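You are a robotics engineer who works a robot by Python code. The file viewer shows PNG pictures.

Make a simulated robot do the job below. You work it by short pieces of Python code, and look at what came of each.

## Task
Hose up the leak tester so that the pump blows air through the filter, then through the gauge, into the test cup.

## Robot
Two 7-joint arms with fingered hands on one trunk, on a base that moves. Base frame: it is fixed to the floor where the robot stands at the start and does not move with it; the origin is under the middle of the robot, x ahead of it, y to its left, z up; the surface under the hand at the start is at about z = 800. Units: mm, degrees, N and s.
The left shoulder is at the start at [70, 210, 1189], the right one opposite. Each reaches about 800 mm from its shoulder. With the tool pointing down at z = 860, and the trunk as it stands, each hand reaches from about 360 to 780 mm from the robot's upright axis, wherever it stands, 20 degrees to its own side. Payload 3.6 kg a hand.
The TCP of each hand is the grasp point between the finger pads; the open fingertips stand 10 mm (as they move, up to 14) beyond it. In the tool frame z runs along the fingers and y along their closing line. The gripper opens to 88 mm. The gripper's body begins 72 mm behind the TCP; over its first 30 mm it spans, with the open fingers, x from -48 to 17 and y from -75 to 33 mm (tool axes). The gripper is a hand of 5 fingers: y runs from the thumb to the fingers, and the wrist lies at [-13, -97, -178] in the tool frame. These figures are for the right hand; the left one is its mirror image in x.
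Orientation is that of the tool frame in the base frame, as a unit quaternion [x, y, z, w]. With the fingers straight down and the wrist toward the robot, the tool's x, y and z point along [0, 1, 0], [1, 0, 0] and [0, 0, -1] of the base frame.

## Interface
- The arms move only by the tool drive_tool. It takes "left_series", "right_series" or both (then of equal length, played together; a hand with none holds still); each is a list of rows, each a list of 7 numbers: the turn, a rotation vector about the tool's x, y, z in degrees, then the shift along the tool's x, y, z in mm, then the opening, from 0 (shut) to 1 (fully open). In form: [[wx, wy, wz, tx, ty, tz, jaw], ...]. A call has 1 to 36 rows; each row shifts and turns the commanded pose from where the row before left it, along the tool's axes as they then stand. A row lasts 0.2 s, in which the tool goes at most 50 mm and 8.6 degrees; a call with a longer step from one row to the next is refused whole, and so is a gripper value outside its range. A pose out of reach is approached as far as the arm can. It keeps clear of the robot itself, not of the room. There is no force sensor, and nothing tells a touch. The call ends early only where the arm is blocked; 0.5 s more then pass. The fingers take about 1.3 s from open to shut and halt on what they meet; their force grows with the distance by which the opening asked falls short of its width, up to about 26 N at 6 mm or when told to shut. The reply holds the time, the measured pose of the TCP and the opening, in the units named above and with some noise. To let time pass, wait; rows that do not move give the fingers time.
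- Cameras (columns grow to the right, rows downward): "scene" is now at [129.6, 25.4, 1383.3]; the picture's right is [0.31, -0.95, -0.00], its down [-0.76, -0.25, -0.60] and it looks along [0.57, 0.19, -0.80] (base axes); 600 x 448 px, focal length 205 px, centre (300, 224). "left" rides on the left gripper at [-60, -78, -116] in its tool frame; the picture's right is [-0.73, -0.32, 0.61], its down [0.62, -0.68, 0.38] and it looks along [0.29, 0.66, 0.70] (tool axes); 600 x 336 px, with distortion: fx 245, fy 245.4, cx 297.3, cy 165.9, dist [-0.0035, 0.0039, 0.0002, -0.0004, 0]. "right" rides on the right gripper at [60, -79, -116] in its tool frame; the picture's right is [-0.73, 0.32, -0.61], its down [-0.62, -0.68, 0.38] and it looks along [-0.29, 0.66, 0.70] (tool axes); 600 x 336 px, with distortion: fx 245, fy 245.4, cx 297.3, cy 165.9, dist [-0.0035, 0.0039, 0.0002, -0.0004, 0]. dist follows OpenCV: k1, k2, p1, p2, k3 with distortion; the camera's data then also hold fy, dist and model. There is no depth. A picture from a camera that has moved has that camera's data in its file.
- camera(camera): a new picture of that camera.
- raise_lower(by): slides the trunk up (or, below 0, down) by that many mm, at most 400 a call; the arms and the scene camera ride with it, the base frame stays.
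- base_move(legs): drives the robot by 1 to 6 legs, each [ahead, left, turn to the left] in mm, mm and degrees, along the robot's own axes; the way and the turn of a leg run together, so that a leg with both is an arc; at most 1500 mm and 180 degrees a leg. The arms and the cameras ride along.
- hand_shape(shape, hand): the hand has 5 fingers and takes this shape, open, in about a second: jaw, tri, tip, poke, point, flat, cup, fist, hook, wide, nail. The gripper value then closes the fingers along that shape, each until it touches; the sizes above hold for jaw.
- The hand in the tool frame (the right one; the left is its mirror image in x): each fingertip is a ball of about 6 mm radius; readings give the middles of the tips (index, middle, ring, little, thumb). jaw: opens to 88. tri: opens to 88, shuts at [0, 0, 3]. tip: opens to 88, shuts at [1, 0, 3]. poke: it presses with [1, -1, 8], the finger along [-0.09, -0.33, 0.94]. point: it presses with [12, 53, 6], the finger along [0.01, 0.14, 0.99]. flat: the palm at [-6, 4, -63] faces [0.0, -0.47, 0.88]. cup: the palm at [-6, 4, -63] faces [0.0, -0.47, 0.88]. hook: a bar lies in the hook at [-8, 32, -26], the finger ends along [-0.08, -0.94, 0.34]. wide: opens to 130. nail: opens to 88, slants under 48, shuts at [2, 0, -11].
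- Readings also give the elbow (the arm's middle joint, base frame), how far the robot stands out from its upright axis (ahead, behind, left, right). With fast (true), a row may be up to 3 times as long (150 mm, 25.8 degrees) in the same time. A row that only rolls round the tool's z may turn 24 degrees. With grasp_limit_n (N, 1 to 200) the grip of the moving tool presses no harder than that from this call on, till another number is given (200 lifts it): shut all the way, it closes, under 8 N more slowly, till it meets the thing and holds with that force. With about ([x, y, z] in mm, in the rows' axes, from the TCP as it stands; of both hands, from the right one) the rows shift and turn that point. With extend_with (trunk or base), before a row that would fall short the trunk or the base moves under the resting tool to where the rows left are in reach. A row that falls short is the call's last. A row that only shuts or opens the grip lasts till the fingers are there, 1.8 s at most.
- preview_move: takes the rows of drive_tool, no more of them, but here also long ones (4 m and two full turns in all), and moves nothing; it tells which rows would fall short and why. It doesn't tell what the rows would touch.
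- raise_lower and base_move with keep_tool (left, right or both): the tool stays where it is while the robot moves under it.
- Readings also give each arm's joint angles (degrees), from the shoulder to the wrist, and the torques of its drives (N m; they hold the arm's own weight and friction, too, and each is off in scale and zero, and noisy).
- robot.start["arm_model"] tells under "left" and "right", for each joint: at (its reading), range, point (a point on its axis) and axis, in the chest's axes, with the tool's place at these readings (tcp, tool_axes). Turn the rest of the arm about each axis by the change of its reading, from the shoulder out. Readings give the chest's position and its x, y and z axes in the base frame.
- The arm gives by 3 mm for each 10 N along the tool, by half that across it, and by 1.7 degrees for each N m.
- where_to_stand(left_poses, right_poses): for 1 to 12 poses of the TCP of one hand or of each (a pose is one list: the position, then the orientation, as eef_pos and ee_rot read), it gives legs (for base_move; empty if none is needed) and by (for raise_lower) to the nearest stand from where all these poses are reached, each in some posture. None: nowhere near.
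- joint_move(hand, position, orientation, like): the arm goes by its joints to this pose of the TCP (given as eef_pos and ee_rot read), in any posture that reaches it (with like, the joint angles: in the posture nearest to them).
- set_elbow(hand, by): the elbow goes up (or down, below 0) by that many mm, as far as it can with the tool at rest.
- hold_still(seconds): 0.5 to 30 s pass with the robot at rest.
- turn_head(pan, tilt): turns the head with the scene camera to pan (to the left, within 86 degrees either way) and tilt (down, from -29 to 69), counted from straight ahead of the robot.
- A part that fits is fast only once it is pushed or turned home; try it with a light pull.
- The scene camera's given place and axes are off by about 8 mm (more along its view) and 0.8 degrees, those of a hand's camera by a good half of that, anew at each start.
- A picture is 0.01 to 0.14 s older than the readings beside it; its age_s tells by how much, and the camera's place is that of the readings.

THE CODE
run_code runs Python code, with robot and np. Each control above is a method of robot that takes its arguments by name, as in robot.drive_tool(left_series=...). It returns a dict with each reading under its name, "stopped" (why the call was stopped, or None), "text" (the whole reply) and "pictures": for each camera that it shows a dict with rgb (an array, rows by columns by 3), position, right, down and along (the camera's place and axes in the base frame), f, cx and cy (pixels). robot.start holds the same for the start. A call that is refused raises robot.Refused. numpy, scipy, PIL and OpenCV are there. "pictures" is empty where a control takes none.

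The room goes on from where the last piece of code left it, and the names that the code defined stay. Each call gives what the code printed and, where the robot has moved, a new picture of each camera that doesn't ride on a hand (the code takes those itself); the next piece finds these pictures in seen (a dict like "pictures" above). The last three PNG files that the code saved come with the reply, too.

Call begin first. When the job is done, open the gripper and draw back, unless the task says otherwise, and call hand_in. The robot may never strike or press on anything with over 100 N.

Request:
begin()

```text
The code runs in /workdir/runs/start0.
time_s: 0.0
left_eef_pos: [407.9, 226.6, 1182.3]
left_ee_rot: [0.707, 0.707, 0.001, 0.0]
left_opening: 88.1
left_shape: jaw
left_fingertips: [[-5.3, 48.8, 1.9], [9.1, 50.2, 2.6], [22.6, 49.6, 0.0], [35.1, 47.8, -15.9], [-0.2, -50.1, 1.5]]
left_joint angles: [-5.1, 124.3, 33.0, 132.4, 99.9, -63.2, 61.5]
left_joint torques: [5.76, 6.11, 4.78, -2.96, -0.45, 0.24, 0.1]
left_elbow: [111.9, 456.5, 1370.3]
right_eef_pos: [552.0, -133.4, 1164.7]
right_ee_rot: [0.707, 0.707, -0.001, 0.0]
right_opening: 87.8
right_shape: jaw
right_fingertips: [[5.4, 48.6, 2.6], [-8.8, 50.3, 3.0], [-22.0, 50.2, 0.0], [-35.5, 47.8, -15.4], [0.2, -49.6, 1.3]]
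right_joint angles: [114.7, 41.0, -93.5, 103.1, -101.9, 80.9, -116.7]
right_joint torques: [11.13, -1.2, 6.39, -1.96, -0.49, -0.4, -0.07]
right_elbow: [297.8, -390.0, 1295.9]
trunk travel left (down, up): [-725.0, 215.0]
robot x, y, heading: [-1.2, -4.3, -0.1]
stands out: [617.0, 267.0, 531.0, 454.0]
chest position: [2.7, 0.4, 1189.7]
chest axes: [[1.0, 0.0, -0.0023], [0.0, 1.0, -0.0004], [0.0023, 0.0004, 1.0]]
head pan, tilt: [18.0, 53.1]
at 0 s; pictures: scene
```

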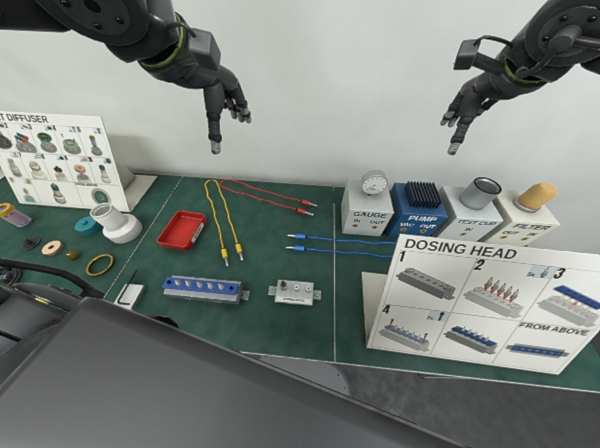

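```python
import numpy as np, cv2, json
from PIL import Image
print(robot.start.keys())
print(robot.start['arm_model'])
def save(p,name,s=2,box=None):
    im=p['rgb']
    if box: im=im[box[1]:box[3],box[0]:box[2]]
    im=cv2.resize(im,None,fx=s,fy=s,interpolation=cv2.INTER_CUBIC)
    Image.fromarray(im).save(name)
r=robot.camera(camera='scene'); p=r['pictures']['scene']; print({k:v for k,v in p.items() if k!='rgb'})
save(p,'s.png',4,(270,150,600,400))
r=robot.camera(camera='left'); pl=r['pictures']['left']; save(pl,'l.png');print({k:v for k,v in pl.items() if k!='rgb'})
r=robot.camera(camera='right'); pr=r['pictures']['right']; save(pr,'r.png')
```

```text
dict_keys(['stopped', 'text', 'time_s', 'left_eef_pos', 'left_ee_rot', 'left_opening', 'left_shape', 'left_fingertips', 'left_joint angles', 'left_joint torques', 'left_elbow', 'right_eef_pos', 'right_ee_rot', 'right_opening', 'right_shape', 'right_fingertips', 'right_joint angles', 'right_joint torques', 'right_elbow', 'trunk travel left (down, up)', 'robot x, y, heading', 'stands out', 'chest position', 'chest axes', 'head pan, tilt', 'pictures', 'arm_model'])
{'left': {'at': [-5.11, 124.27, 33.05, 132.42, 99.86, -63.25, 61.53], 'range': [[-66.0, 170.0], [-23.0, 147.0], [-147.0, 147.0], [2.0, 144.0], [-164.0, 164.0], [-81.0, 81.0], [-172.0, 172.0]], 'point': [[67.3, 141.9, 0.4], [67.3, 209.9, 0.4], [71.7, 285.9, 52.0], [107.7, 454.4, 183.5], [183.0, 393.0, 193.5], [304.2, 237.8, 173.6], [337.5, 237.8, 129.8]], 'axis': [[0.0, -1.0, -0.0004], [0.9962, 0.0, -0.0867], [-0.0488, -0.8262, -0.5612], [0.4832, 0.4722, -0.7372], [-0.6124, 0.7841, 0.1008], [-0.6992, -0.4777, -0.532], [-0.6051, -0.0009, 0.7961]], 'slides': [False, False, False, False, False, False, False], 'tcp': [401.9, 225.3, -3.8], 'tool_axes': [[-0.0014, 1.0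, 0.0001], [1.0, 0.0014, 0.0042], [0.0042, 0.0001, -1.0]]}, 'right': {'at': [114.65, 41.04, -93.46, 103.09, -101.87, 80.9, -116.72], 'range': [[-66.0, 170.0], [-23.0, 147.0], [-147.0, 147.0], [2.0, 144.0], [-164.0, 164.0], [-81.0, 81.0], [-172.0, 172.0]], 'point': [[67.3, -142.8, 0.2], [67.3, -210.7, 0.2], [130.3, -271.2, 29.3], [295.4, -390.3, 103.6], [360.7, -321.8, 127.3], [449.7, -147.1, 155.6], [482.9, -147.1, 111.8]], 'axis': [[0.0, -1.0, -0.0004], [0.4192, 0.0003, -0.9079], [0.6847, -0.6568, 0.3159], [-0.3825, 0.0452, 0.9229], [0.4492, 0.8819, 0.143], [-0.7115, 0.4499, -0.5398], [0.6046, 0.0004, -0.7965]], 'slides': [False, False, False, False, False, False, False], 'tcp': [547.2, -134.4, -21.9], 'tool_axes': [[0.0, 1.0, 0.0005], [1.0, 0.0, 0.0035], [0.0035, 0.0005, -1.0]]}}
{'position': array([ 129.6,   25.4, 1383.3]), 'right': array([ 3.091e-01, -9.510e-01, -4.000e-04]), 'down': array([-0.7617, -0.2474, -0.5988]), 'along': array([ 0.5694,  0.1854, -0.8009]), 'f': 205.0, 'cx': 300.0, 'cy': 224.0, 'age_s': 0.088}
{'position': array([ 329.2,  166.4, 1300.8]), 'right': array([-0.3216, -0.7268, -0.6068]), 'down': array([-0.6826,  0.6221, -0.3834]), 'along': array([ 0.6562,  0.291 , -0.6963]), 'f': 245.0, 'cx': 297.3, 'cy': 165.9, 'fy': 245.4, 'dist': array([-0.0035,  0.0039,  0.0002, -0.0004,  0.    ]), 'model': 'radial', 'age_s': 0.116}
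at 0 s; pictures: s.png, l.png, r.png
```

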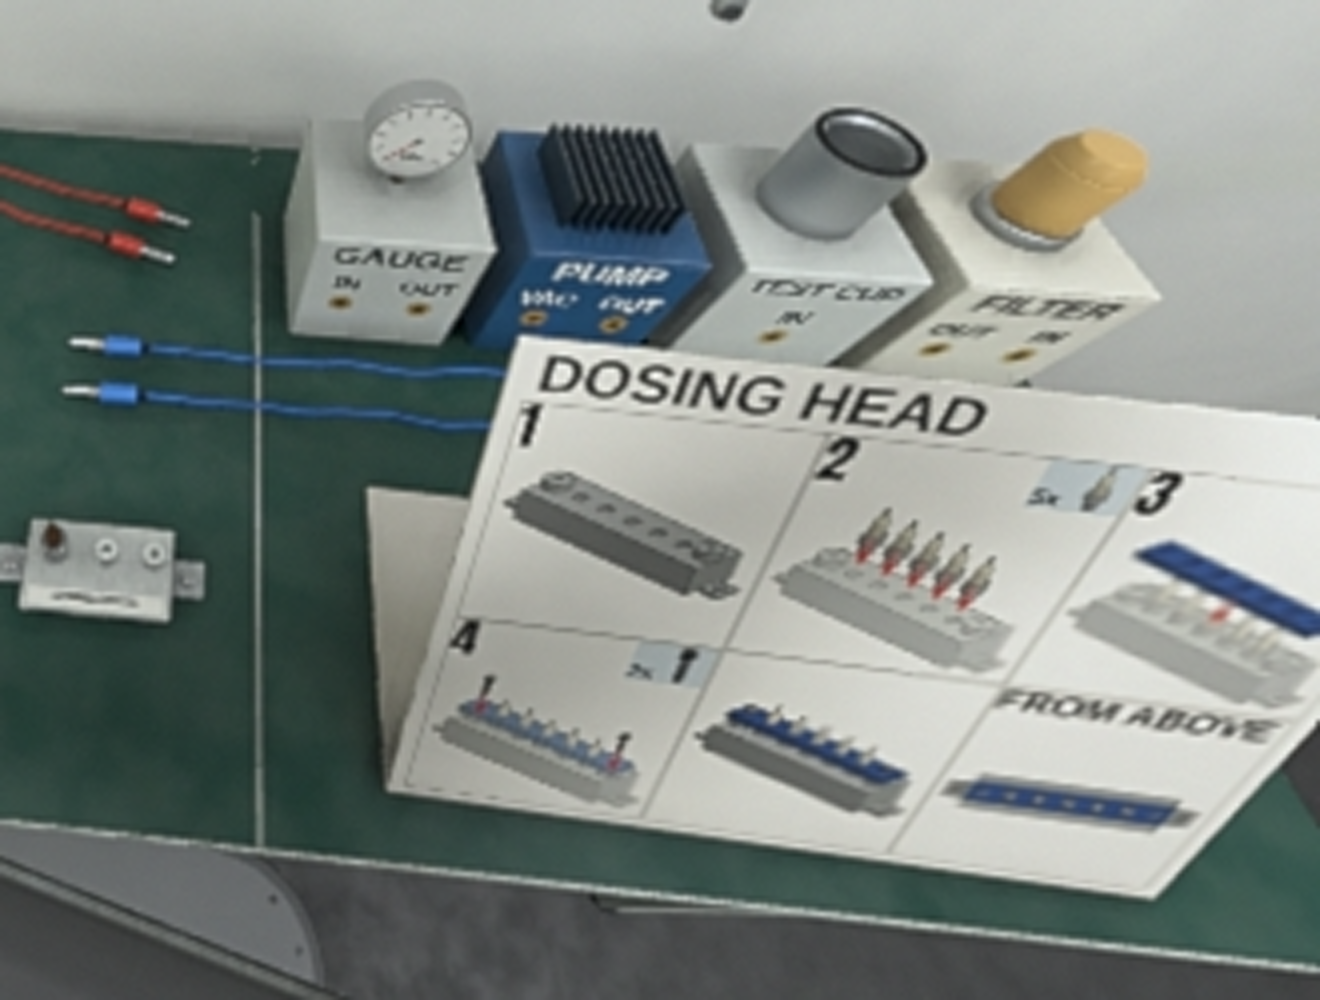

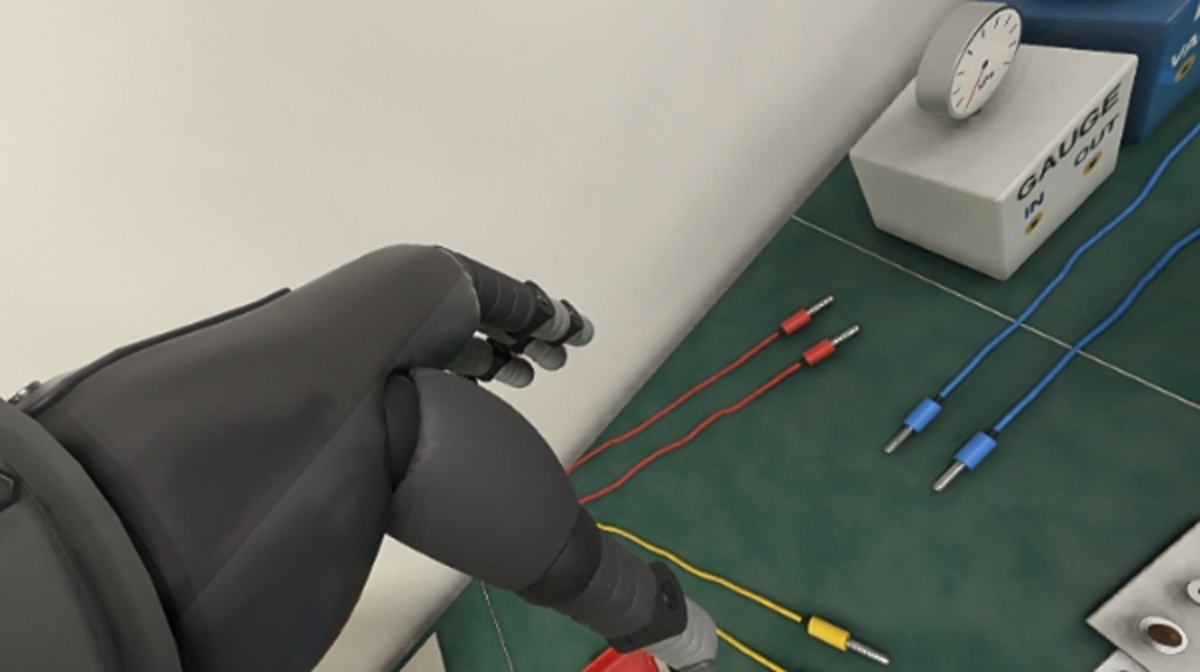

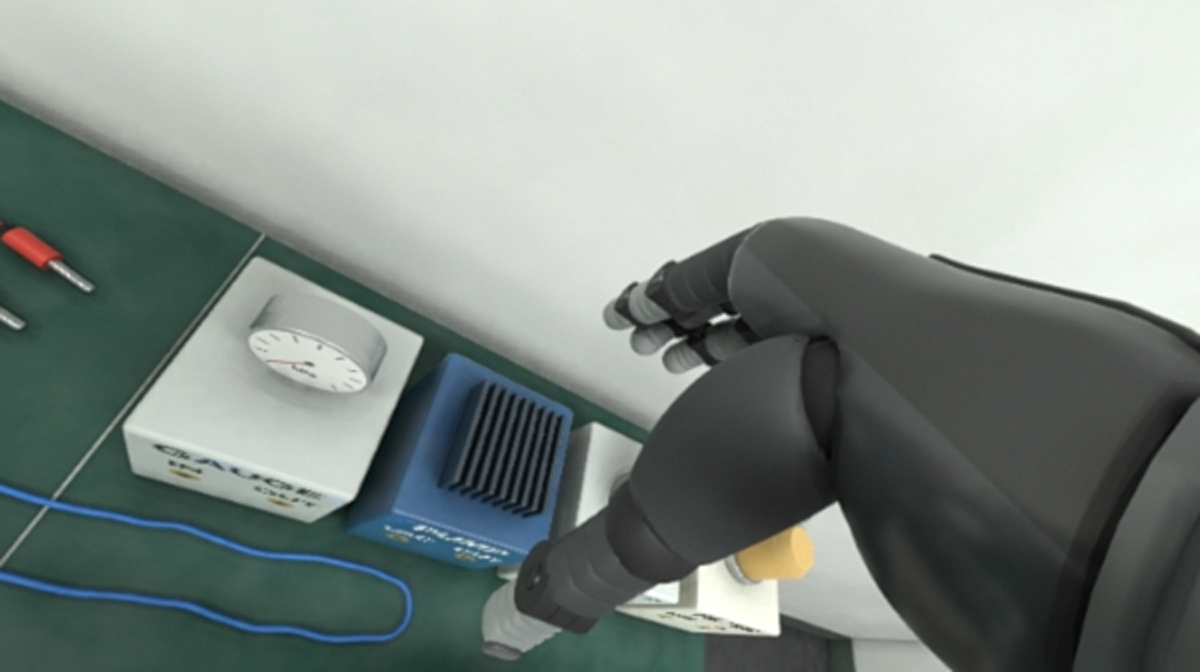

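```python
from scipy.spatial.transform import Rotation as Rot
np.set_printoptions(precision=1,suppress=True,linewidth=160)
def ray(p,u,v):
    if 'dist' in p:
        K=np.array([[p['f'],0,p['cx']],[0,p['fy'],p['cy']],[0,0,1]])
        x,y=cv2.undistortPoints(np.array([[[u,v]]],float),K,np.array(p['dist']))[0,0]
    else: x,y=(u-p['cx'])/p['f'],(v-p['cy'])/p['f']
    d=np.array(p['along'])+x*np.array(p['right'])+y*np.array(p['down'])
    return np.array(p['position'],float),d/np.linalg.norm(d)
def onz(p,u,v,z=800):
    o,d=ray(p,u,v); return o+d*(z-o[2])/d[2]
def proj(p,X):
    X=np.array(X,float)-p['position']; z=X@p['along']; x=X@p['right']/z; y=X@p['down']/z
    if 'dist' in p:
        k1,k2,p1,p2,k3=p['dist']; r2=x*x+y*y; f=1+k1*r2+k2*r2*r2
        x,y=x*f+2*p1*x*y+p2*(r2+2*x*x),y*f+p1*(r2+2*y*y)+2*p2*x*y
    return np.array([p['cx']+p['f']*x,p['cy']+p.get('fy',p['f'])*y])
def tri(obs):
    A=np.zeros((3,3));b=np.zeros(3);rs=[]
    for p,u,v in obs:
        o,d=ray(p,u,v);M=np.eye(3)-np.outer(d,d);A+=M;b+=M@o;rs.append((o,M))
    X=np.linalg.solve(A,b);return X,np.array([np.linalg.norm(M@(X-o)) for o,M in rs])
s0=p
def S(u,v): return (270+u/4-.375,150+v/4-.375)
def H(u,v): return (u/2-.25,v/2-.25)
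for n,(a,b) in {'gIN':((340,302),(1034,224)),'gOUT':((418,308),(1093,164)),'vac':((533,318),(1185,70)),'gTL':((318,238),(1000,203)),'gBL':((288,333),(1005,280)),'blue1':((122,346),(922,415)),'blue2':((118,393),(976,451)),'red1':((144,211),(796,322)),'red2':((126,246),(819,352))}.items():
    print(n,tri([(s0,*S(*a)),(pl,*H(*b))]))
for n,a in {'card BL':(388,790),'card BR':(1155,898),'foot':(367,488),'edge':(260,848),'edge2':(1310,968),'back':(255,150)}.items(): print(n,onz(s0,*S(*a)))
r=robot.turn_head(pan=-10,tilt=50); s1=r['pictures']['scene']; save(s1,'s.png',2)
```

```text
gIN (array([515.3, -12.7, 896.8]), array([5.9, 5.9]))
gOUT (array([529.6, -68. , 892.8]), array([6.8, 6.8]))
vac (array([ 551.2, -150.8,  886.2]), array([7.2, 7.2]))
gTL (array([509.6,  15.6, 963.9]), array([6.2, 6.2]))
gBL (array([508.1,  16.3, 855.9]), array([4., 4.]))
blue1 (array([451.6, 131.6, 867.7]), array([1.9, 1.9]))
blue2 (array([413.3, 122.2, 865.8]), array([1.7, 1.7]))
red1 (array([573.9, 154.3, 880.9]), array([4.2, 4.2]))
red2 (array([538. , 157.2, 876.6]), array([2.9, 2.9]))
card BL [ 236.3 -111.4  800. ]
card BR [ 318.3 -536.5  800. ]
foot [430.5 -71.9 800. ]
edge [183.1 -43.1 800. ]
edge2 [ 307.9 -605.   800. ]
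back [766.3  88.6 800. ]
Traceback (most recent call last):
  File "code2", line 30, in <module>
    r=robot.turn_head(pan=-10,tilt=50); s1=r['pictures']['scene']; save(s1,'s.png',2)
                                           ~~~~~~~~~~~~~^^^^^^^^^
KeyError: 'scene'
at 1 s; pictures: scene
```

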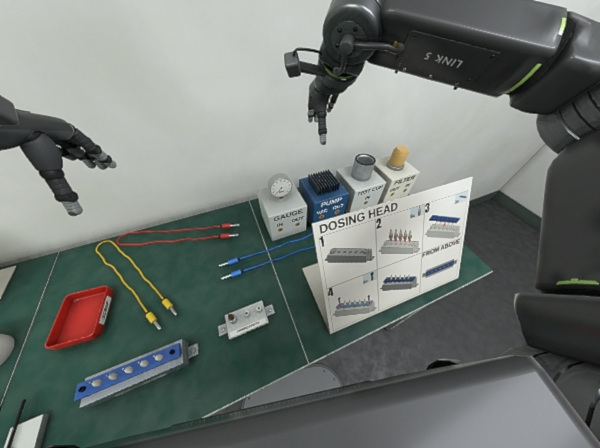

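```python
import pickle,time
DB=[]
def cam(c):
    r=robot.camera(camera=c); p=r['pictures'][c]; p=dict(p); p['cam']=c; p['st']={k:v for k,v in r.items() if k not in('pictures','text')}
    p['id']=len(DB); DB.append(p); global ST; ST=r
    return p
s1=cam('scene'); cam('left'); cam('right')
for sh in ['tip','tri','nail']:
    r=robot.hand_shape(shape=sh,hand='right'); print(sh,r['right_fingertips'],r['right_opening'])
    r=robot.drive_tool(right_series=[[0,0,0,0,0,0,0.15]]); print('  .15',r['right_fingertips'],r['right_opening'])
    p=cam('right'); save(p,sh+'.png')
print(r['text'])
```

```text
tip [[0.4, 49.6, 2.4], [-6.3, -2.5, -39.3], [-20.5, -6.2, -44.0], [-30.9, -6.6, -46.1], [0.2, -49.6, 1.3]] 83.2
  .15 [[0.4, 11.8, 3.2], [-6.3, -2.5, -39.3], [-21.2, -6.0, -45.8], [-31.2, -6.8, -50.8], [-0.3, -13.8, 2.7]] 13.0
tri [[8.1, 48.8, 2.3], [-7.7, 44.8, 3.5], [-21.2, -6.0, -45.8], [-31.2, -6.8, -50.8], [0.0, -48.7, 1.8]] 81.5
  .15 [[7.5, 11.3, 3.4], [-7.3, 12.5, 2.9], [-21.2, -6.0, -45.8], [-31.2, -6.8, -50.8], [-0.6, -11.2, 2.0]] 12.2
nail [[0.9, 48.7, 1.4], [-8.1, -2.0, -38.0], [-21.2, -6.0, -45.8], [-31.1, -7.1, -51.1], [-1.1, -48.6, 1.0]] 76.7
  .15 [[1.8, 11.5, -10.3], [-6.9, -2.7, -38.0], [-21.2, -6.0, -45.8], [-31.0, -6.7, -51.8], [1.8, -13.0, -12.0]] 11.5
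time_s: 11.4
left_eef_pos: [408.3, 226.6, 1182.7]
left_ee_rot: [0.707, 0.707, -0.001, 0.0]
left_opening: 88.1
left_shape: jaw
left_fingertips: [[-5.3, 48.8, 1.9], [9.1, 50.2, 2.6], [22.6, 49.6, 0.0], [35.1, 47.8, -15.9], [-0.2, -50.1, 1.5]]
left_joint angles: [-5.2, 124.3, 33.1, 132.3, 100.0, -63.3, 61.4]
left_joint torques: [5.64, 6.21, 4.7, -2.94, -0.49, 0.26, 0.06]
left_elbow: [111.9, 456.5, 1370.3]
right_eef_pos: [551.4, -133.8, 1166.6]
right_ee_rot: [0.707, 0.707, -0.001, 0.0]
right_opening: 11.5
right_shape: nail
right_fingertips: [[1.8, 11.5, -10.3], [-6.9, -2.7, -38.0], [-21.2, -6.0, -45.8], [-31.0, -6.7, -51.8], [1.8, -13.0, -12.0]]
right_joint angles: [114.8, 41.1, -93.4, 103.2, -101.7, 81.1, -116.7]
right_joint torques: [11.0, -1.5, 6.59, -2.03, -0.5, -0.32, -0.11]
right_elbow: [298.1, -390.8, 1295.9]
right joints allow a turn about the tool's z of: [60.0, -40.0]
trunk travel left (down, up): [-725.0, 215.0]
robot x, y, heading: [-1.2, -4.3, -0.1]
stands out: [600.0, 267.0, 531.0, 455.0]
chest position: [2.7, 0.4, 1189.7]
chest axes: [[1.0, 0.0, -0.0023], [0.0, 1.0, -0.0003], [0.0023, 0.0003, 1.0]]
head pan, tilt: [-9.9, 50.1]
at 11 s; pictures: scene, tip.png, tri.png, nail.png
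```

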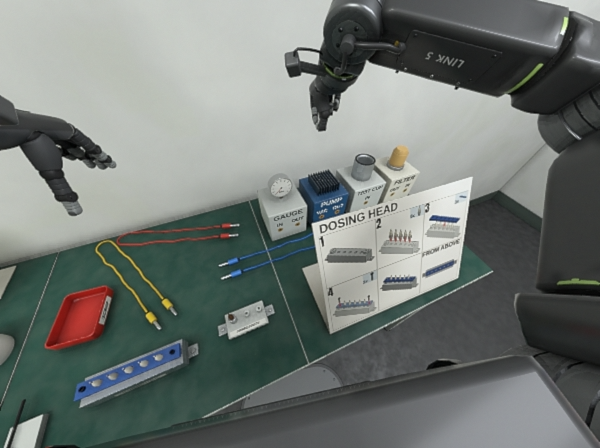

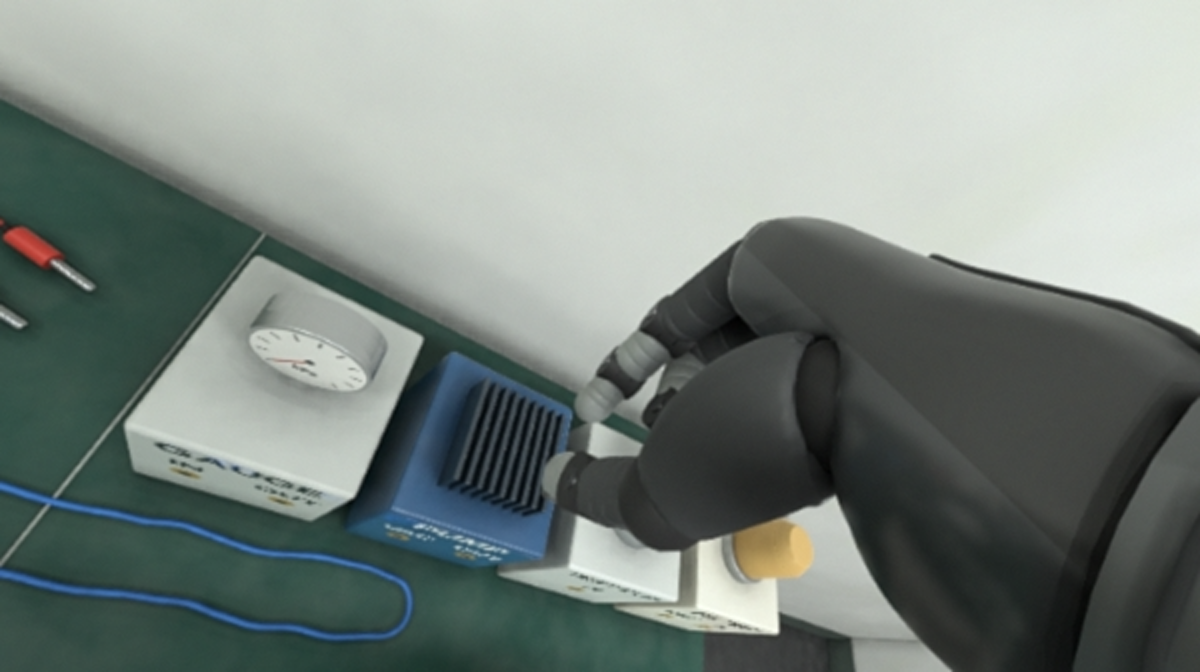

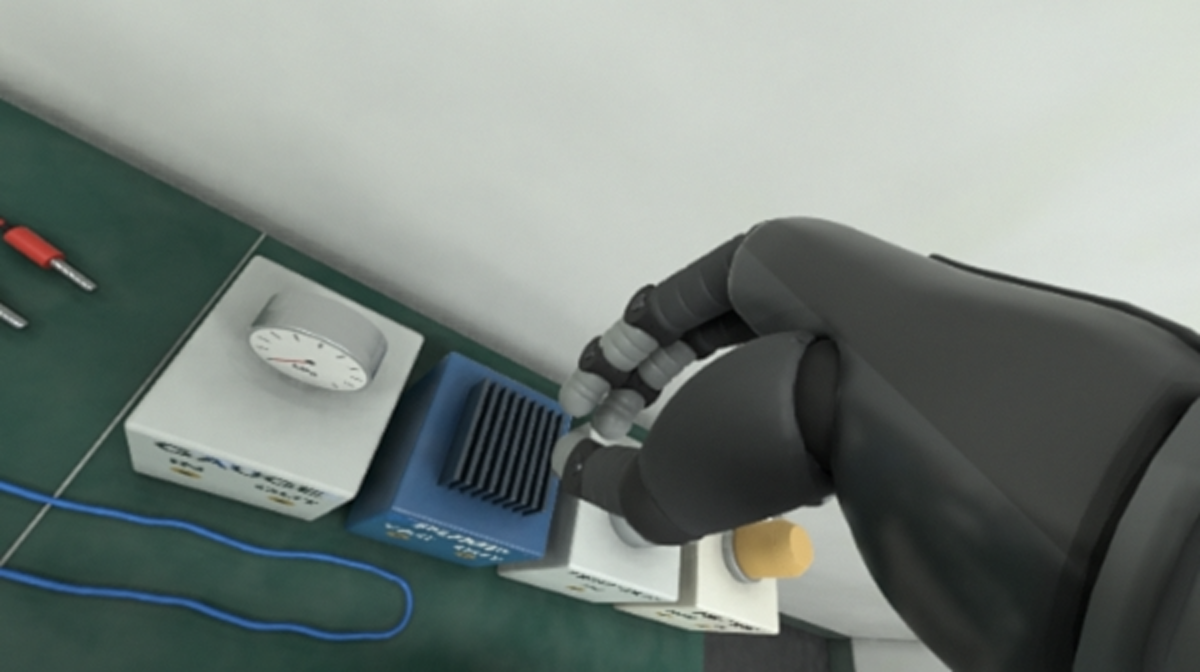

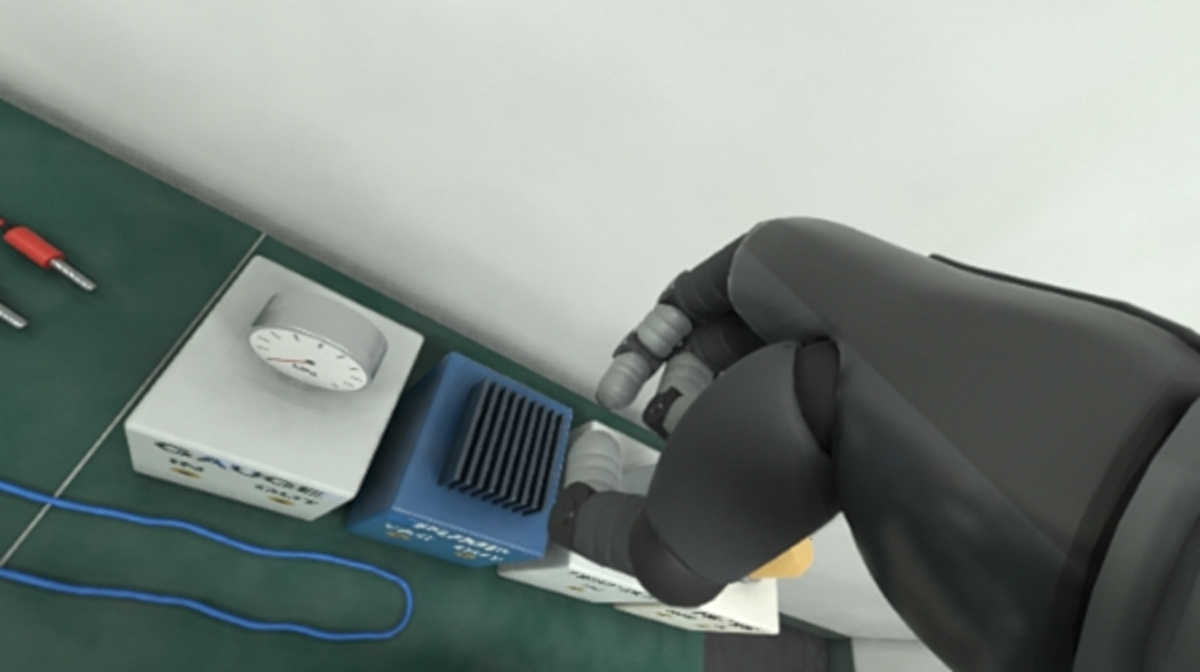

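```python
from scipy.spatial.transform import Slerp
ST=r
JAW={'left':1.0,'right':0.15}
def pose(h,st=None):
    st=st or ST
    return np.array(st[h+'_eef_pos'],float),Rot.from_quat(st[h+'_ee_rot']).as_matrix()
def mkrows(p0,R0,way,jaw,step=30,astep=6):
    rows=[]
    for w in way:
        p1,R1=np.array(w[0],float),w[1]
        rv=Rot.from_matrix(R0.T@R1).as_rotvec(degrees=True)
        n=int(max(1,np.ceil(np.linalg.norm(p1-p0)/step),np.ceil(np.linalg.norm(rv)/astep)))
        Rc=R0.copy()
        for i in range(n):
            t=Rc.T@((p1-p0)/n); rows.append([*map(float,rv/n),*map(float,t),float(jaw)])
            Rc=Rc@Rot.from_rotvec(rv/n,degrees=True).as_matrix()
        p0,R0=p1,R1
    return rows
def drive(h,rows,**kw):
    global ST
    for i in range(0,len(rows),36):
        ST=robot.drive_tool(**{h+'_series':rows[i:i+36]},**kw)
        if ST['stopped']: print('STOPPED',ST['stopped']); return False
    return True
def goto(h,p=None,R=None,jaw=None,step=30,astep=6,way=None,quiet=False,**kw):
    p0,R0=pose(h)
    if jaw is not None: JAW[h]=jaw
    if way is None: way=[(p0 if p is None else p,R0 if R is None else R)]
    ok=drive(h,mkrows(p0,R0,way,JAW[h],step,astep),**kw)
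    p1,R1=pose(h)
    e=p1-way[-1][0]; ae=Rot.from_matrix(way[-1][1].T@R1).magnitude()*57.3
    if not quiet or not ok: print(h,'at',p1,'err',e,'ang %.1f'%ae,'open',ST[h+'_opening'],'q',ST[h+'_joint angles'])
    return ok
def prev(h,way):
    p0,R0=pose(h); rows=mkrows(p0,R0,way,JAW[h],1e4,60)
    r=robot.preview_move(**{h+'_series':rows}); return r['text']
RD=np.array([[0,1,0],[1,0,0],[0,0,-1.]]).T
def Rz(a): return Rot.from_euler('z',a,degrees=True).as_matrix()
def Ry(a): return Rot.from_euler('y',a,degrees=True).as_matrix()
def Rx(a): return Rot.from_euler('x',a,degrees=True).as_matrix()
ST=robot.hand_shape(shape='tri',hand='right')
goto('right',[450,-150,1170],RD,jaw=0.15); a=cam('right'); save(a,'a.png')
goto('left',[330,180,1170],Rz(-25)@RD); b=cam('left'); save(b,'b.png')
goto('right',[420,-230,1170],Rz(-20)@RD); c=cam('right'); save(c,'c.png')
print(a['id'],b['id'],c['id'])
```

```text
right at [ 449.3 -150.8 1169.4] err [-0.7 -0.8 -0.6] ang 0.1 open 15.0 q [141.1, 49.0, -114.6, 125.5, -90.5, 73.4, -105.4]
Traceback (most recent call last):
  File "code4", line 44, in <module>
    goto('left',[330,180,1170],Rz(-25)@RD); b=cam('left'); save(b,'b.png')
    ~~~~^^^^^^^^^^^^^^^^^^^^^^^^^^^^^^^^^^
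  File "code4", line 27, in goto
    p0,R0=pose(h)
          ~~~~^^^
  File "code4", line 7, in pose
    return np.array(st[h+'_eef_pos'],float),Rot.from_quat(st[h+'_ee_rot']).as_matrix()
                    ~~^^^^^^^^^^^^^^
KeyError: 'left_eef_pos'
at 14 s; pictures: scene, a.png
```

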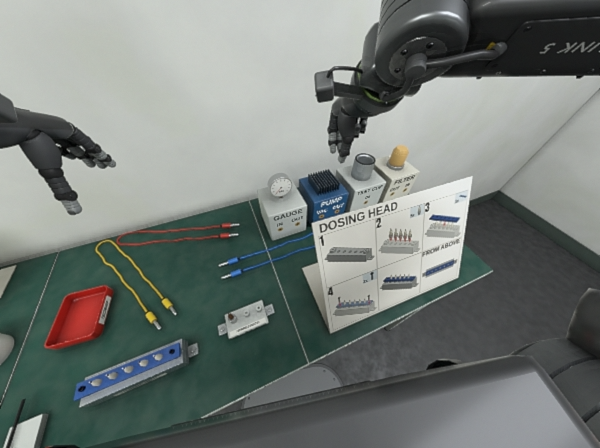

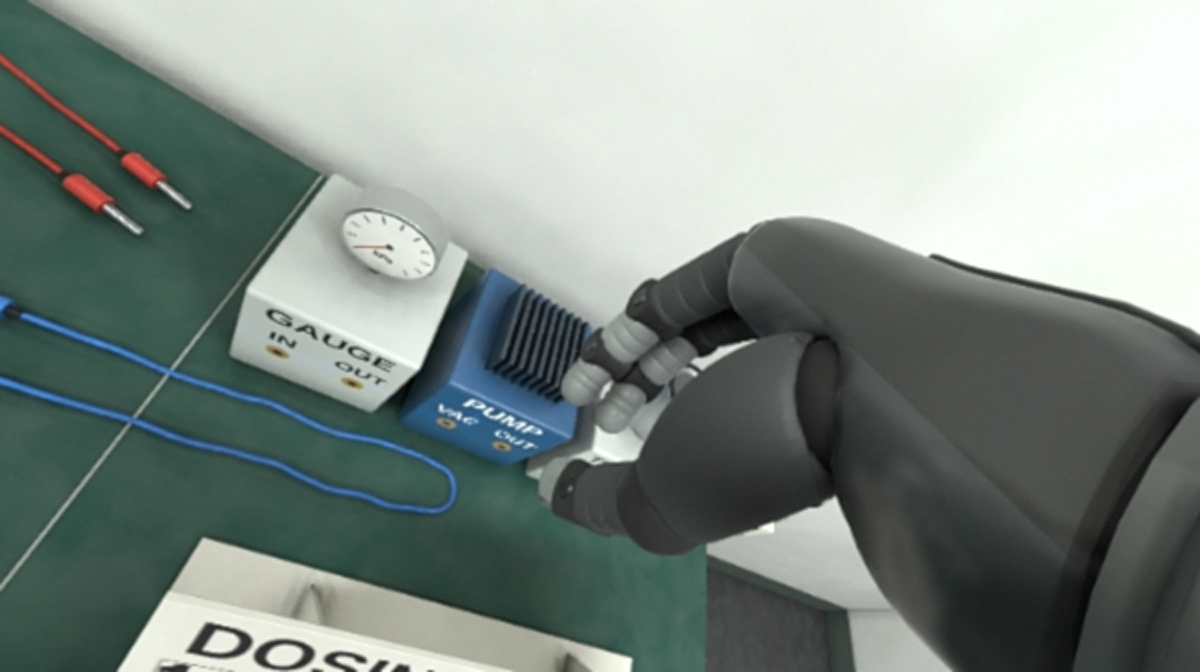

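```python
print([k for k in ST])
G=dict(DB[0]['st'])
def upd(r):
    G.update({k:v for k,v in r.items() if k not in('pictures',)}); return r
for d in DB: upd(d['st'])
ST=G
def cam(c):
    r=upd(robot.camera(camera=c)); p=dict(r['pictures'][c]); p['cam']=c; p['st']={k:v for k,v in G.items() if k not in('pictures','text')}
    p['id']=len(DB); DB.append(p)
    return p
def drive(h,rows,**kw):
    for i in range(0,len(rows),36):
        r=upd(robot.drive_tool(**{h+'_series':rows[i:i+36]},**kw))
        if r['stopped']: print('STOPPED',r['stopped']); return False
    return True
print(G['left_eef_pos'])
goto('left',[350,180,1170],Rz(-25)@RD); b=cam('left'); save(b,'b.png')
goto('right',[420,-250,1170],Rz(-25)@RD); c=cam('right'); save(c,'c.png')
print(a['id'],b['id'],c['id'])
```

```text
['stopped', 'text', 'taken', 'pictures']
Traceback (most recent call last):
  File "code5", line 17, in <module>
    print(G['left_eef_pos'])
          ~^^^^^^^^^^^^^^^^
KeyError: 'left_eef_pos'
at 14 s; pictures: none, as the robot has not moved
```

```python
print(G['taken'], G['text'] if 'text' in G else '')
upd(robot.hold_still(seconds=0.5))
goto('left',[350,180,1170],Rz(-25)@RD); b=cam('left'); save(b,'b.png')
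goto('right',[420,-250,1170],Rz(-25)@RD); c=cam('right'); save(c,'c.png')
print(a['id'],b['id'],c['id'])
```

```text
left at [ 348.4  179.3 1168.5] err [-1.6 -0.7 -1.5] ang 0.4 open 88.1 q [-3.6, 116.9, 38.0, 141.8, 107.3, -58.6, 43.7]
right at [ 420.3 -249.8 1168.7] err [ 0.3  0.2 -1.3] ang 0.2 open 13.5 q [161.0, 56.7, -135.2, 131.1, -89.7, 81.0, -92.5]
6 7 8
at 18 s; pictures: scene, b.png, c.png
```

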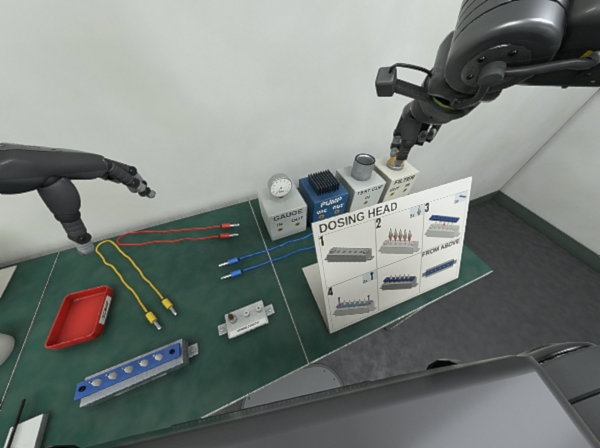

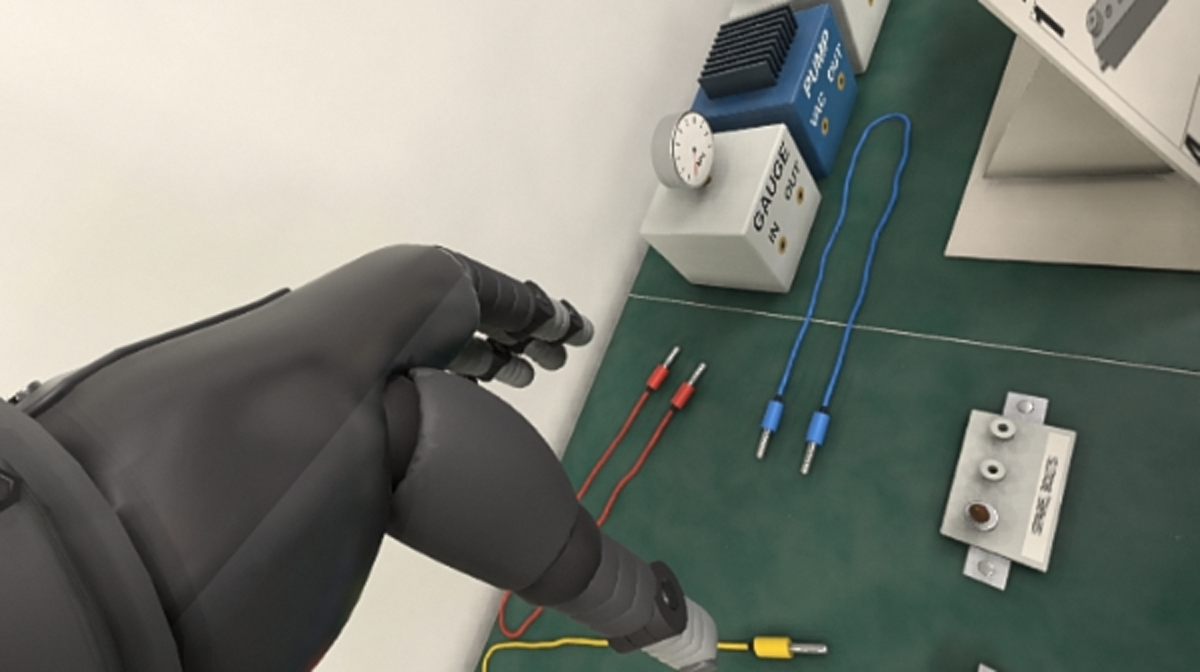

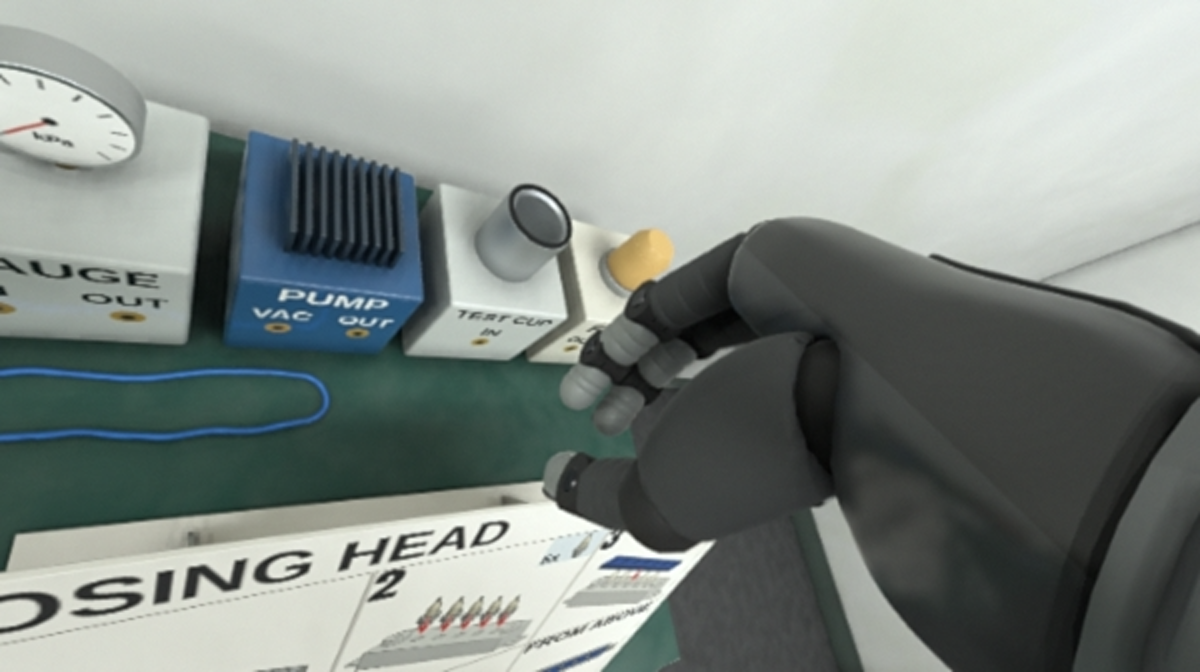

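```python
OBS={}
def add(i,d,f=H):
    for k,v in d.items(): OBS.setdefault(k,{})[i]=f(*v)
add(1,dict(gIN=(1034,224),gOUT=(1093,164),vac=(1185,70),gTL=(1000,203),gBL=(1005,280),gTR=(1137,56),gTLb=(850,153)))
add(6,dict(gIN=(277,352),gOUT=(351,383),vac=(447,422),pOUT=(503,447),gTL=(246,288),gBL=(230,356),gTR=(419,370),gBR=(371,411),gTLb=(334,174),gTRb=(468,253),footL=(203,538),cardTL=(168,592),footR=(631,657)))
add(7,dict(gIN=(783,245),gOUT=(800,195),vac=(825,126),pOUT=(841,81),gTL=(746,235),gBL=(788,292),gTR=(785,125),gBR=(821,195),gTLb=(640,233),footL=(945,255)))
add(8,dict(gOUT=(127,316),vac=(277,328),pOUT=(358,333),cIN=(481,342),fOUT=(572,348),gBR=(186,344),gTR=(194,273),gTRb=(208,118),footL=(16,535)))
add(2,dict(gIN=(183,473),gOUT=(281,502),gTL=(123,427),gBL=(132,472),gTR=(354,498),gBR=(310,521),gTLb=(256,256),gTRb=(423,337)))
s0=dict(s0); s0['cam']='scene'; s0['id']=len(DB); DB.append(s0)
add(s0['id'],dict(gIN=(340,302),gOUT=(418,308),vac=(533,318),pOUT=(613,324),cIN=(772,336),fOUT=(934,348),fIN=(1017,355),gTL=(318,238),gBL=(288,333),gTR=(497,250),gBR=(441,344),footL=(367,488),cardTL=(520,336),cardBL=(388,790)),S)
for k,o in OBS.items():
    if len(o)>1: print(k,*tri([(DB[i],*uv) for i,uv in o.items()]))
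```

```text
gIN [535.1 -25.6 856.6] [ 6.   5.8  7.9  4.4 15.8]
gOUT [549.8 -84.9 854.5] [ 6.9  4.7  7.8  2.4  5.1 15.9]
vac [ 569.4 -170.   853.5] [ 6.8  5.9  8.1  2.6 14.6]
gTL [530.1   4.6 927.6] [ 6.1  3.7  8.5  4.8 15.9]
gBL [528.9   4.5 809. ] [ 5.2  6.3  7.3  5.6 16. ]
gTR [ 560.2 -117.4  924.3] [ 5.8  4.8  9.2  2.1  4.  16.1]
gTLb [658.8  30.5 915. ] [4.5 2.1 3.3 1.9]
pOUT [ 585.6 -230.1  851.6] [ 7.6  9.4  2.1 13.6]
gBR [ 558.1 -115.1  808.8] [ 4.9  8.9  2.9  4.1 14. ]
gTRb [680.  -91.6 929.6] [2.3 1.7 0.6]
footL [415.  -75.5 805.9] [ 7.1  7.5  2.6 12.3]
cardTL [ 375.1  -84.6 1082.7] [5.9 5.9]
cIN [ 597.7 -330.9  881.5] [5.8 5.8]
fOUT [ 613.6 -431.   892.8] [4.3 4.3]
at 18 s; pictures: none, as the robot has not moved
```

```python
from scipy.optimize import least_squares
CAL={c:np.zeros(6) for c in ('left','right','scene')}
def corr(p,cal=None,ex=None):
    c=(CAL[p['cam']] if cal is None else cal).copy()
    if ex is not None: c=c+ex
    R=np.array([p['right'],p['down'],p['along']]).T
    U,_,Vt=np.linalg.svd(R);R=U@Vt
    q=dict(p); q['position']=np.array(p['position'])+R@c[:3]
    R=R@Rot.from_rotvec(c[3:],degrees=True).as_matrix()
    q['right'],q['down'],q['along']=R.T
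    return q
PT={}; EX={}
def BA(sig=0.7,verbose=True,extra=None):
    keys=[k for k,o in OBS.items() if len(o)>1]
    ims=sorted({i for k in keys for i in OBS[k]})
    cams=['left','right','scene']
    x0=np.concatenate([CAL[c] for c in cams]+[np.zeros(6) for i in ims]+[tri([(corr(DB[i]),*uv) for i,uv in OBS[k].items()])[0] for k in keys])
    n1=18+6*len(ims)
    def f(x,det=False):
        cal={c:x[6*j:6*j+6] for j,c in enumerate(cams)}
        ex={i:x[18+6*j:24+6*j] for j,i in enumerate(ims)}
        P={i:corr(DB[i],cal[DB[i]['cam']],ex[i]) for i in ims}
        X={k:x[n1+3*j:n1+3*j+3] for j,k in enumerate(keys)}
        res=[];D=[]
        for k in keys:
            for i,uv in OBS[k].items():
                e=proj(P[i],X[k])-uv; res.append(e/sig); D.append((k,i,e))
        if det: return cal,ex,X,D
        for c in cams: res.append(cal[c]/(np.array([5,5,8,.8,.8,.8]) if c=='scene' else np.array([4,4,5,.5,.5,.5])))
        for i in ims: res.append(ex[i]/np.array([.5,.5,.5,.1,.1,.1]))
        if extra: res.append(extra(cal,X))
        return np.concatenate(res)
    s=least_squares(f,x0,loss='soft_l1',f_scale=2.5)
    cal,ex,X,D=f(s.x,True); CAL.update(cal); PT.update(X); EX.update(ex)
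    if verbose:
        with np.printoptions(precision=2):
            for c in cams: print(c,cal[c])
        print('rms',np.sqrt(np.mean([e@e for _,_,e in D])))
        for k,i,e in D:
            if np.linalg.norm(e)>1.5: print('  out',k,i,e)
        for k in keys: print(k,X[k],len(OBS[k]))
BA()
```

```text
left [-3.81 -4.99  0.56  0.64 -0.12 -0.14]
right [ 0.97 -1.24  3.76  0.23  0.47 -0.05]
scene [ 5.91  5.83  5.12 -0.82  0.42 -0.19]
rms 0.4063244440236077
gIN [543.1 -32.9 850.5] 5
gOUT [556.6 -92.2 850.6] 6
vac [ 575.9 -178.8  850.3] 5
gTL [537.3  -1.9 923.2] 5
gBL [537.3  -3.  801.5] 5
gTR [ 566.1 -124.1  922. ] 6
gTLb [662.1  25.8 924.4] 4
pOUT [ 589.7 -238.7  849.9] 4
gBR [ 564.3 -123.   803. ] 5
gTRb [692.3 -94.7 921.4] 3
footL [419.3 -84.2 800.6] 4
cardTL [ 378.5  -91.8 1068. ] 2
cIN [ 616.5 -355.7  849.4] 2
fOUT [ 643.6 -472.7  849.5] 2
at 18 s; pictures: none, as the robot has not moved
```

```python
AM=robot.start['arm_model']
def rotm(ax,a):
    x,y,z=ax;c=np.cos(a);s=np.sin(a);C=1-c
    return np.array([[c+x*x*C,x*y*C-z*s,x*z*C+y*s],[y*x*C+z*s,c+y*y*C,y*z*C-x*s],[z*x*C-y*s,z*y*C+x*s,c+z*z*C]])
MM={h:dict(at=np.array(AM[h]['at']),P=np.array(AM[h]['point']),A=np.array([np.array(a)/np.linalg.norm(a) for a in AM[h]['axis']]),tcp=np.array(AM[h]['tcp']),T=np.array(AM[h]['tool_axes']).T,rng=np.array(AM[h]['range'])) for h in('left','right')}
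def chest(): return np.array(G['chest position']),np.array(G['chest axes']).T
def fk(h,q,ch=None):
    m=MM[h]; cp,cR=ch or chest(); R=cR.copy(); t=cp.copy(); pts=[];axs=[]
    for i in range(7):
        pts.append(R@m['P'][i]+t); axs.append(R@m['A'][i])
        Ri=rotm(m['A'][i],np.radians(q[i]-m['at'][i])); t=t+R@(m['P'][i]-Ri@m['P'][i]); R=R@Ri
    return R@m['tcp']+t,R@m['T'],np.array(pts),np.array(axs)
for h in('left','right'):
    p_,R_,pts,_=fk(h,G[h+'_joint angles']); print(p_,pose(h)[0],Rot.from_matrix(R_.T@pose(h)[1]).magnitude()*57.3,pts[3],G[h+'_elbow'])
TH=12.87
RB=Rz(TH)
def B(p): return RB.T@np.array(p,float)
def W(u,v=None,z=None): return RB@np.array(u if v is None else [u,v,z],float)
for k in PT: print(k,B(PT[k]))
cb=corr(DB[7]); cs=corr(s0); cs1=corr(s1)
print('blue',B(onz(cb,*H(773,415),808)),B(onz(cb,*H(818,428),808)),B(onz(cb,*H(895,116),803)))
print('red',B(onz(cb,*H(658,378),808)),B(onz(cb,*H(682,397),808)),B(onz(cb,*H(512,636),803)))
print('yel',B(onz(cb,*H(772,648),808)),B(onz(cb,*H(828,650),808)),B(onz(cs1,152,317,808)),B(onz(cs1,168,304,808)),B(onz(cs1,100,243,803)))
print('wall',B(onz(cb,*H(630,295),801)),'edge',B(onz(cs,*S(260,848),801)),B(onz(cs,*S(1310,968),801)))
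print('card',B(onz(cs,*S(388,790),803)),B(onz(cs,*S(1155,898),803)),B(onz(cs1,472,177,1068)),B(onz(cs1,313,222,1068)),B(onz(corr(DB[6]),*H(631,657),803)))
print('spare',[B(onz(cb,*H(*a),815)) for a in[(972,410),(940,532),(1076,432),(1046,571)]])
print(G['text'])
```

```text
[ 345.9  178.6 1169.1] [ 348.1  179.2 1169.2] 0.1985139590729551 [ 101.8  474.3 1342.2] [102.3, 479.1, 1342.1]
[ 417.6 -251.3 1169. ] [ 420.3 -249.8 1168.7] 0.3483194990297426 [ 148.5 -456.4 1356.8] [148.2, -455.7, 1358.6]
gIN [ 522.1 -153.1  850.5]
gOUT [ 522.  -213.9  850.6]
vac [ 521.6 -302.6  850.3]
gTL [ 523.4 -121.5  923.2]
gBL [ 523.1 -122.6  801.5]
gTR [ 524.3 -247.1  922. ]
gTLb [ 651.2 -122.3  924.4]
pOUT [ 521.7 -364.1  849.9]
gBR [ 522.8 -245.6  803. ]
gTRb [ 653.9 -246.5  921.4]
footL [ 390.  -175.4  800.6]
cardTL [ 348.5 -173.8 1068. ]
cIN [ 521.8 -484.1  849.4]
fOUT [ 522.1 -604.2  849.5]
blue [493.8  16.6 808. ] [449.2  16.8 808. ] [ 471.5 -344.8  803. ]
red [643.2  11.4 808. ] [601.6  25.4 808. ] [712.4 359.8 803. ]
yel [431.6 208.3 808. ] [391.8 186.4 808. ] [409.9 245.5 808. ] [429.6 206.6 808. ] [733.4 413.7 803. ]
wall [745.7 -93.8 801. ] edge [159.3 -93.  801. ] [ 155.2 -666.4  801. ]
card [ 195.2 -169.9  803. ] [ 180.3 -599.3  803. ] [ 333.1 -592.5 1068. ] [ 352.1 -174.7 1068. ] [ 376.5 -598.   803. ]
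spare [array([340.4, -29.6, 815. ]), array([340.9,  68.9, 815. ]), array([281.2, -29.7, 815. ]), array([281.4,  68.8, 815. ])]
taken
at 18 s; pictures: none, as the robot has not moved
```

```python
def ik(h,p,R,q0,ch=None,it=60):
    m=MM[h]; q=np.array(q0,float); lo,hi=m['rng'].T
    for _ in range(it):
        p_,R_,pts,ax=fk(h,q,ch)
        e=np.concatenate([(p-p_)/300,Rot.from_matrix(R@R_.T).as_rotvec()])
        if np.linalg.norm(e)<1e-3: return q
        J=np.vstack([np.cross(ax,p_-pts).T/300,ax.T])
        dq=J.T@np.linalg.solve(J@J.T+2e-3*np.eye(6),e)
        n=np.abs(dq).max()
        if n>.5: dq*=.5/n
        q=np.clip(q+np.degrees(dq),lo,hi)
    return None
def Rins(p,rho=0,yaw=0):
    c,s=np.cos(np.radians(p)),np.sin(np.radians(p))
    R=np.array([[c,0,s],[0,-1,0],[s,0,-c]]).T
    return RB@Rz(yaw)@Rx(rho)@R
def chest_at(u,v,head,z): return W(u,v,z),Rz(head)
def segd(P,a,b):
    t=np.clip(((P-a)@(b-a))/((b-a)@(b-a)),0,1); return np.linalg.norm(P-a-t[:,None]*(b-a),axis=1)
CARD=np.array([W(192+(350-192)*t,v,803+265*t) for t in np.linspace(0,1,14) for v in np.linspace(-170,-600,30)])
def carddist(h,q,ch=None):
    p_,R_,pts,ax=fk(h,q,ch)
    return segd(CARD,pts[3],pts[5]).min(),segd(CARD,pts[1],pts[3]).min()
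rng=np.random.default_rng(0)
def sols(h,p,R,ch=None,n=25):
    lo,hi=MM[h]['rng'].T; out=[]
    for i in range(n):
        q=ik(h,p,R,lo+(hi-lo)*rng.uniform(.1,.9,7),ch)
        if q is not None: out.append(q)
    return out
def marg(h,q):
    lo,hi=MM[h]['rng'].T; return np.minimum(q-lo,hi-q).min()
t0=time.time()
for z in (1190,1300,1390):
  for dv in (-100,50,200):   # shoulder v minus socket v
    vs=-500; ch=chest_at(0,vs+dv+210,TH,z)
    ss=sols('right',W(470,vs,850),Rins(12,10),ch)
    ss=[(min(carddist('right',q,ch)),marg('right',q),q) for q in ss]; ss=[s for s in ss if s[1]>3]; ss.sort(key=lambda s:-s[0])
    print(z,dv,len(ss),[(round(s[0]),round(s[1]),s[2].round()) for s in ss[:2]])
print(time.time()-t0)
```

```text
1190 -100 0 []
1190 50 0 []
1190 200 1 [(20, 11, array([ 101.,   65., -133.,  106.,   56.,  -70.,  149.]))]
1300 -100 1 [(62, 8, array([  86.,    7., -139.,   88., -106.,   67.,    7.]))]
1300 50 0 []
1300 200 5 [(56, 4, array([ 79., -19., 127.,  91., -62., -23.,   4.])), (40, 11, array([  84.,   54., -136.,   91.,   51.,  -56.,  159.]))]
1390 -100 1 [(49, 6, array([  60.,   11., -118.,   68., -128.,   75.,   -5.]))]
1390 50 4 [(10, 3, array([ 10., -20.,  23.,  78., -48., -65.,  85.])), (9, 6, array([  9., -17.,  19.,  78., -45., -67.,  87.]))]
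1390 200 13 [(60, 4, array([ 73.,  -6., 143.,  72., 126.,   6., 168.])), (48, 8, array([  71.,   42., -138.,   72.,   52.,  -45.,  164.]))]
7.913286447525024
at 18 s; pictures: none, as the robot has not moved
```

```python
from scipy.optimize import minimize
def opt(h,vs,pitch,n=12,hd=(-30,30),rr=(-30,40),ut=486,mg=10,zr=(1100,1395),Rf=None,ub=(-100,0)):
    lo,hi=MM[h]['rng'].T; res=[]
    Rf=Rf or Rins
    bl=np.r_[lo+mg,ub[0]/5,(vs-700)/5,hd[0],zr[0]/5,rr[0],0]; bh=np.r_[hi-mg,ub[1]/5,(vs+800)/5,hd[1],zr[1]/5,rr[1],200]
    def ch(x): return chest_at(x[7]*5,x[8]*5,TH+x[9],x[10]*5)
    def eq(x):
        p_,R_,_,_=fk(h,x[:7],ch(x)); return np.r_[(p_-W(ut,vs,850))/5,Rot.from_matrix(Rf(pitch,x[11])@R_.T).as_rotvec(degrees=True)]
    def iq(x): return np.array(carddist(h,x[:7],ch(x)))-x[12]
    for i in range(n):
        x0=bl+(bh-bl)*rng.uniform(.1,.9,13); x0[7]=0;x0[8]=(vs+(300 if h=='right' else -300))/5; x0[10]=zr[1]/5; x0[12]=50
        s=minimize(lambda x:-x[12],x0,method='SLSQP',bounds=list(zip(bl,bh)),constraints=[dict(type='eq',fun=eq),dict(type='ineq',fun=iq)],options=dict(maxiter=80))
        if np.abs(eq(s.x)).max()<.2: res.append(s.x)
    res.sort(key=lambda x:-x[12])
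    for x in res[:4]: print('clear %.0f'%x[12],'q',x[:7].round(),'base u,v-vs,hd,z',np.array([x[7]*5,x[8]*5-vs,x[9],x[10]*5]).round(),'roll %.0f'%x[11],'elbow',B(fk(h,x[:7],ch(x))[2][3]).round(),'wrist',B(fk(h,x[:7],ch(x))[2][5]).round())
t0=time.time()
for pt in (5,15):
    print(pt); opt('right',-604,pt,n=10)
print(time.time()-t0)
```

```text
5
clear 118 q [  40.   78.  -66.  124. -116.   71.   -9.] base u,v-vs,hd,z [  -0.   67.   30. 1197.] roll 40 elbow [ 369. -907. 1135.] wrist [ 458. -643. 1047.]
clear 118 q [  93.   23. -137.   94.   84.  -42. -162.] base u,v-vs,hd,z [  -1. -154.   30. 1258.] roll 40 elbow [ 465. -849. 1255.] wrist [ 458. -643. 1047.]
clear 117 q [ 25.  74. -52. 119.  61. -71. 162.] base u,v-vs,hd,z [  -0.  109.   25. 1222.] roll 40 elbow [ 330. -891. 1134.] wrist [ 458. -643. 1047.]
clear 114 q [  94.   24.  136.  105.   61.  -24. -145.] base u,v-vs,hd,z [  -0.  498.   30. 1184.] roll -25 elbow [ 472. -244. 1183.] wrist [ 458. -441.  967.]
15
clear 100 q [  90.   27.  137.  106.   45.  -35. -124.] base u,v-vs,hd,z [   0.  519.   30. 1181.] roll -29 elbow [ 471. -238. 1160.] wrist [ 428. -437.  949.]
clear 91 q [  94.   30. -106.  109. -102.   71.   -3.] base u,v-vs,hd,z [  -0.   65.   -4. 1100.] roll 40 elbow [ 323. -902. 1113.] wrist [ 428. -638. 1041.]
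clear 91 q [ 109.   36. -130.   98.  -90.   57.    6.] base u,v-vs,hd,z [ -99.  -88.   26. 1109.] roll 40 elbow [ 353. -886. 1178.] wrist [ 428. -638. 1041.]
clear 91 q [  86.   74. -137.  119.   42.  -47. -161.] base u,v-vs,hd,z [  -0.  107.   30. 1275.] roll 40 elbow [ 398. -845. 1247.] wrist [ 428. -638. 1041.]
29.679529190063477
at 18 s; pictures: none, as the robot has not moved
```

```python
upd(robot.turn_head(pan=-50,tilt=60)); a=cam('scene'); save(a,'a.png')
upd(robot.turn_head(pan=-85,tilt=50)); b=cam('scene'); save(b,'b.png')
upd(robot.turn_head(pan=70,tilt=55)); c=cam('scene'); save(c,'c.png')
upd(robot.turn_head(pan=-10,tilt=30))
```

```text
at 25 s; pictures: scene, a.png, b.png, c.png
```

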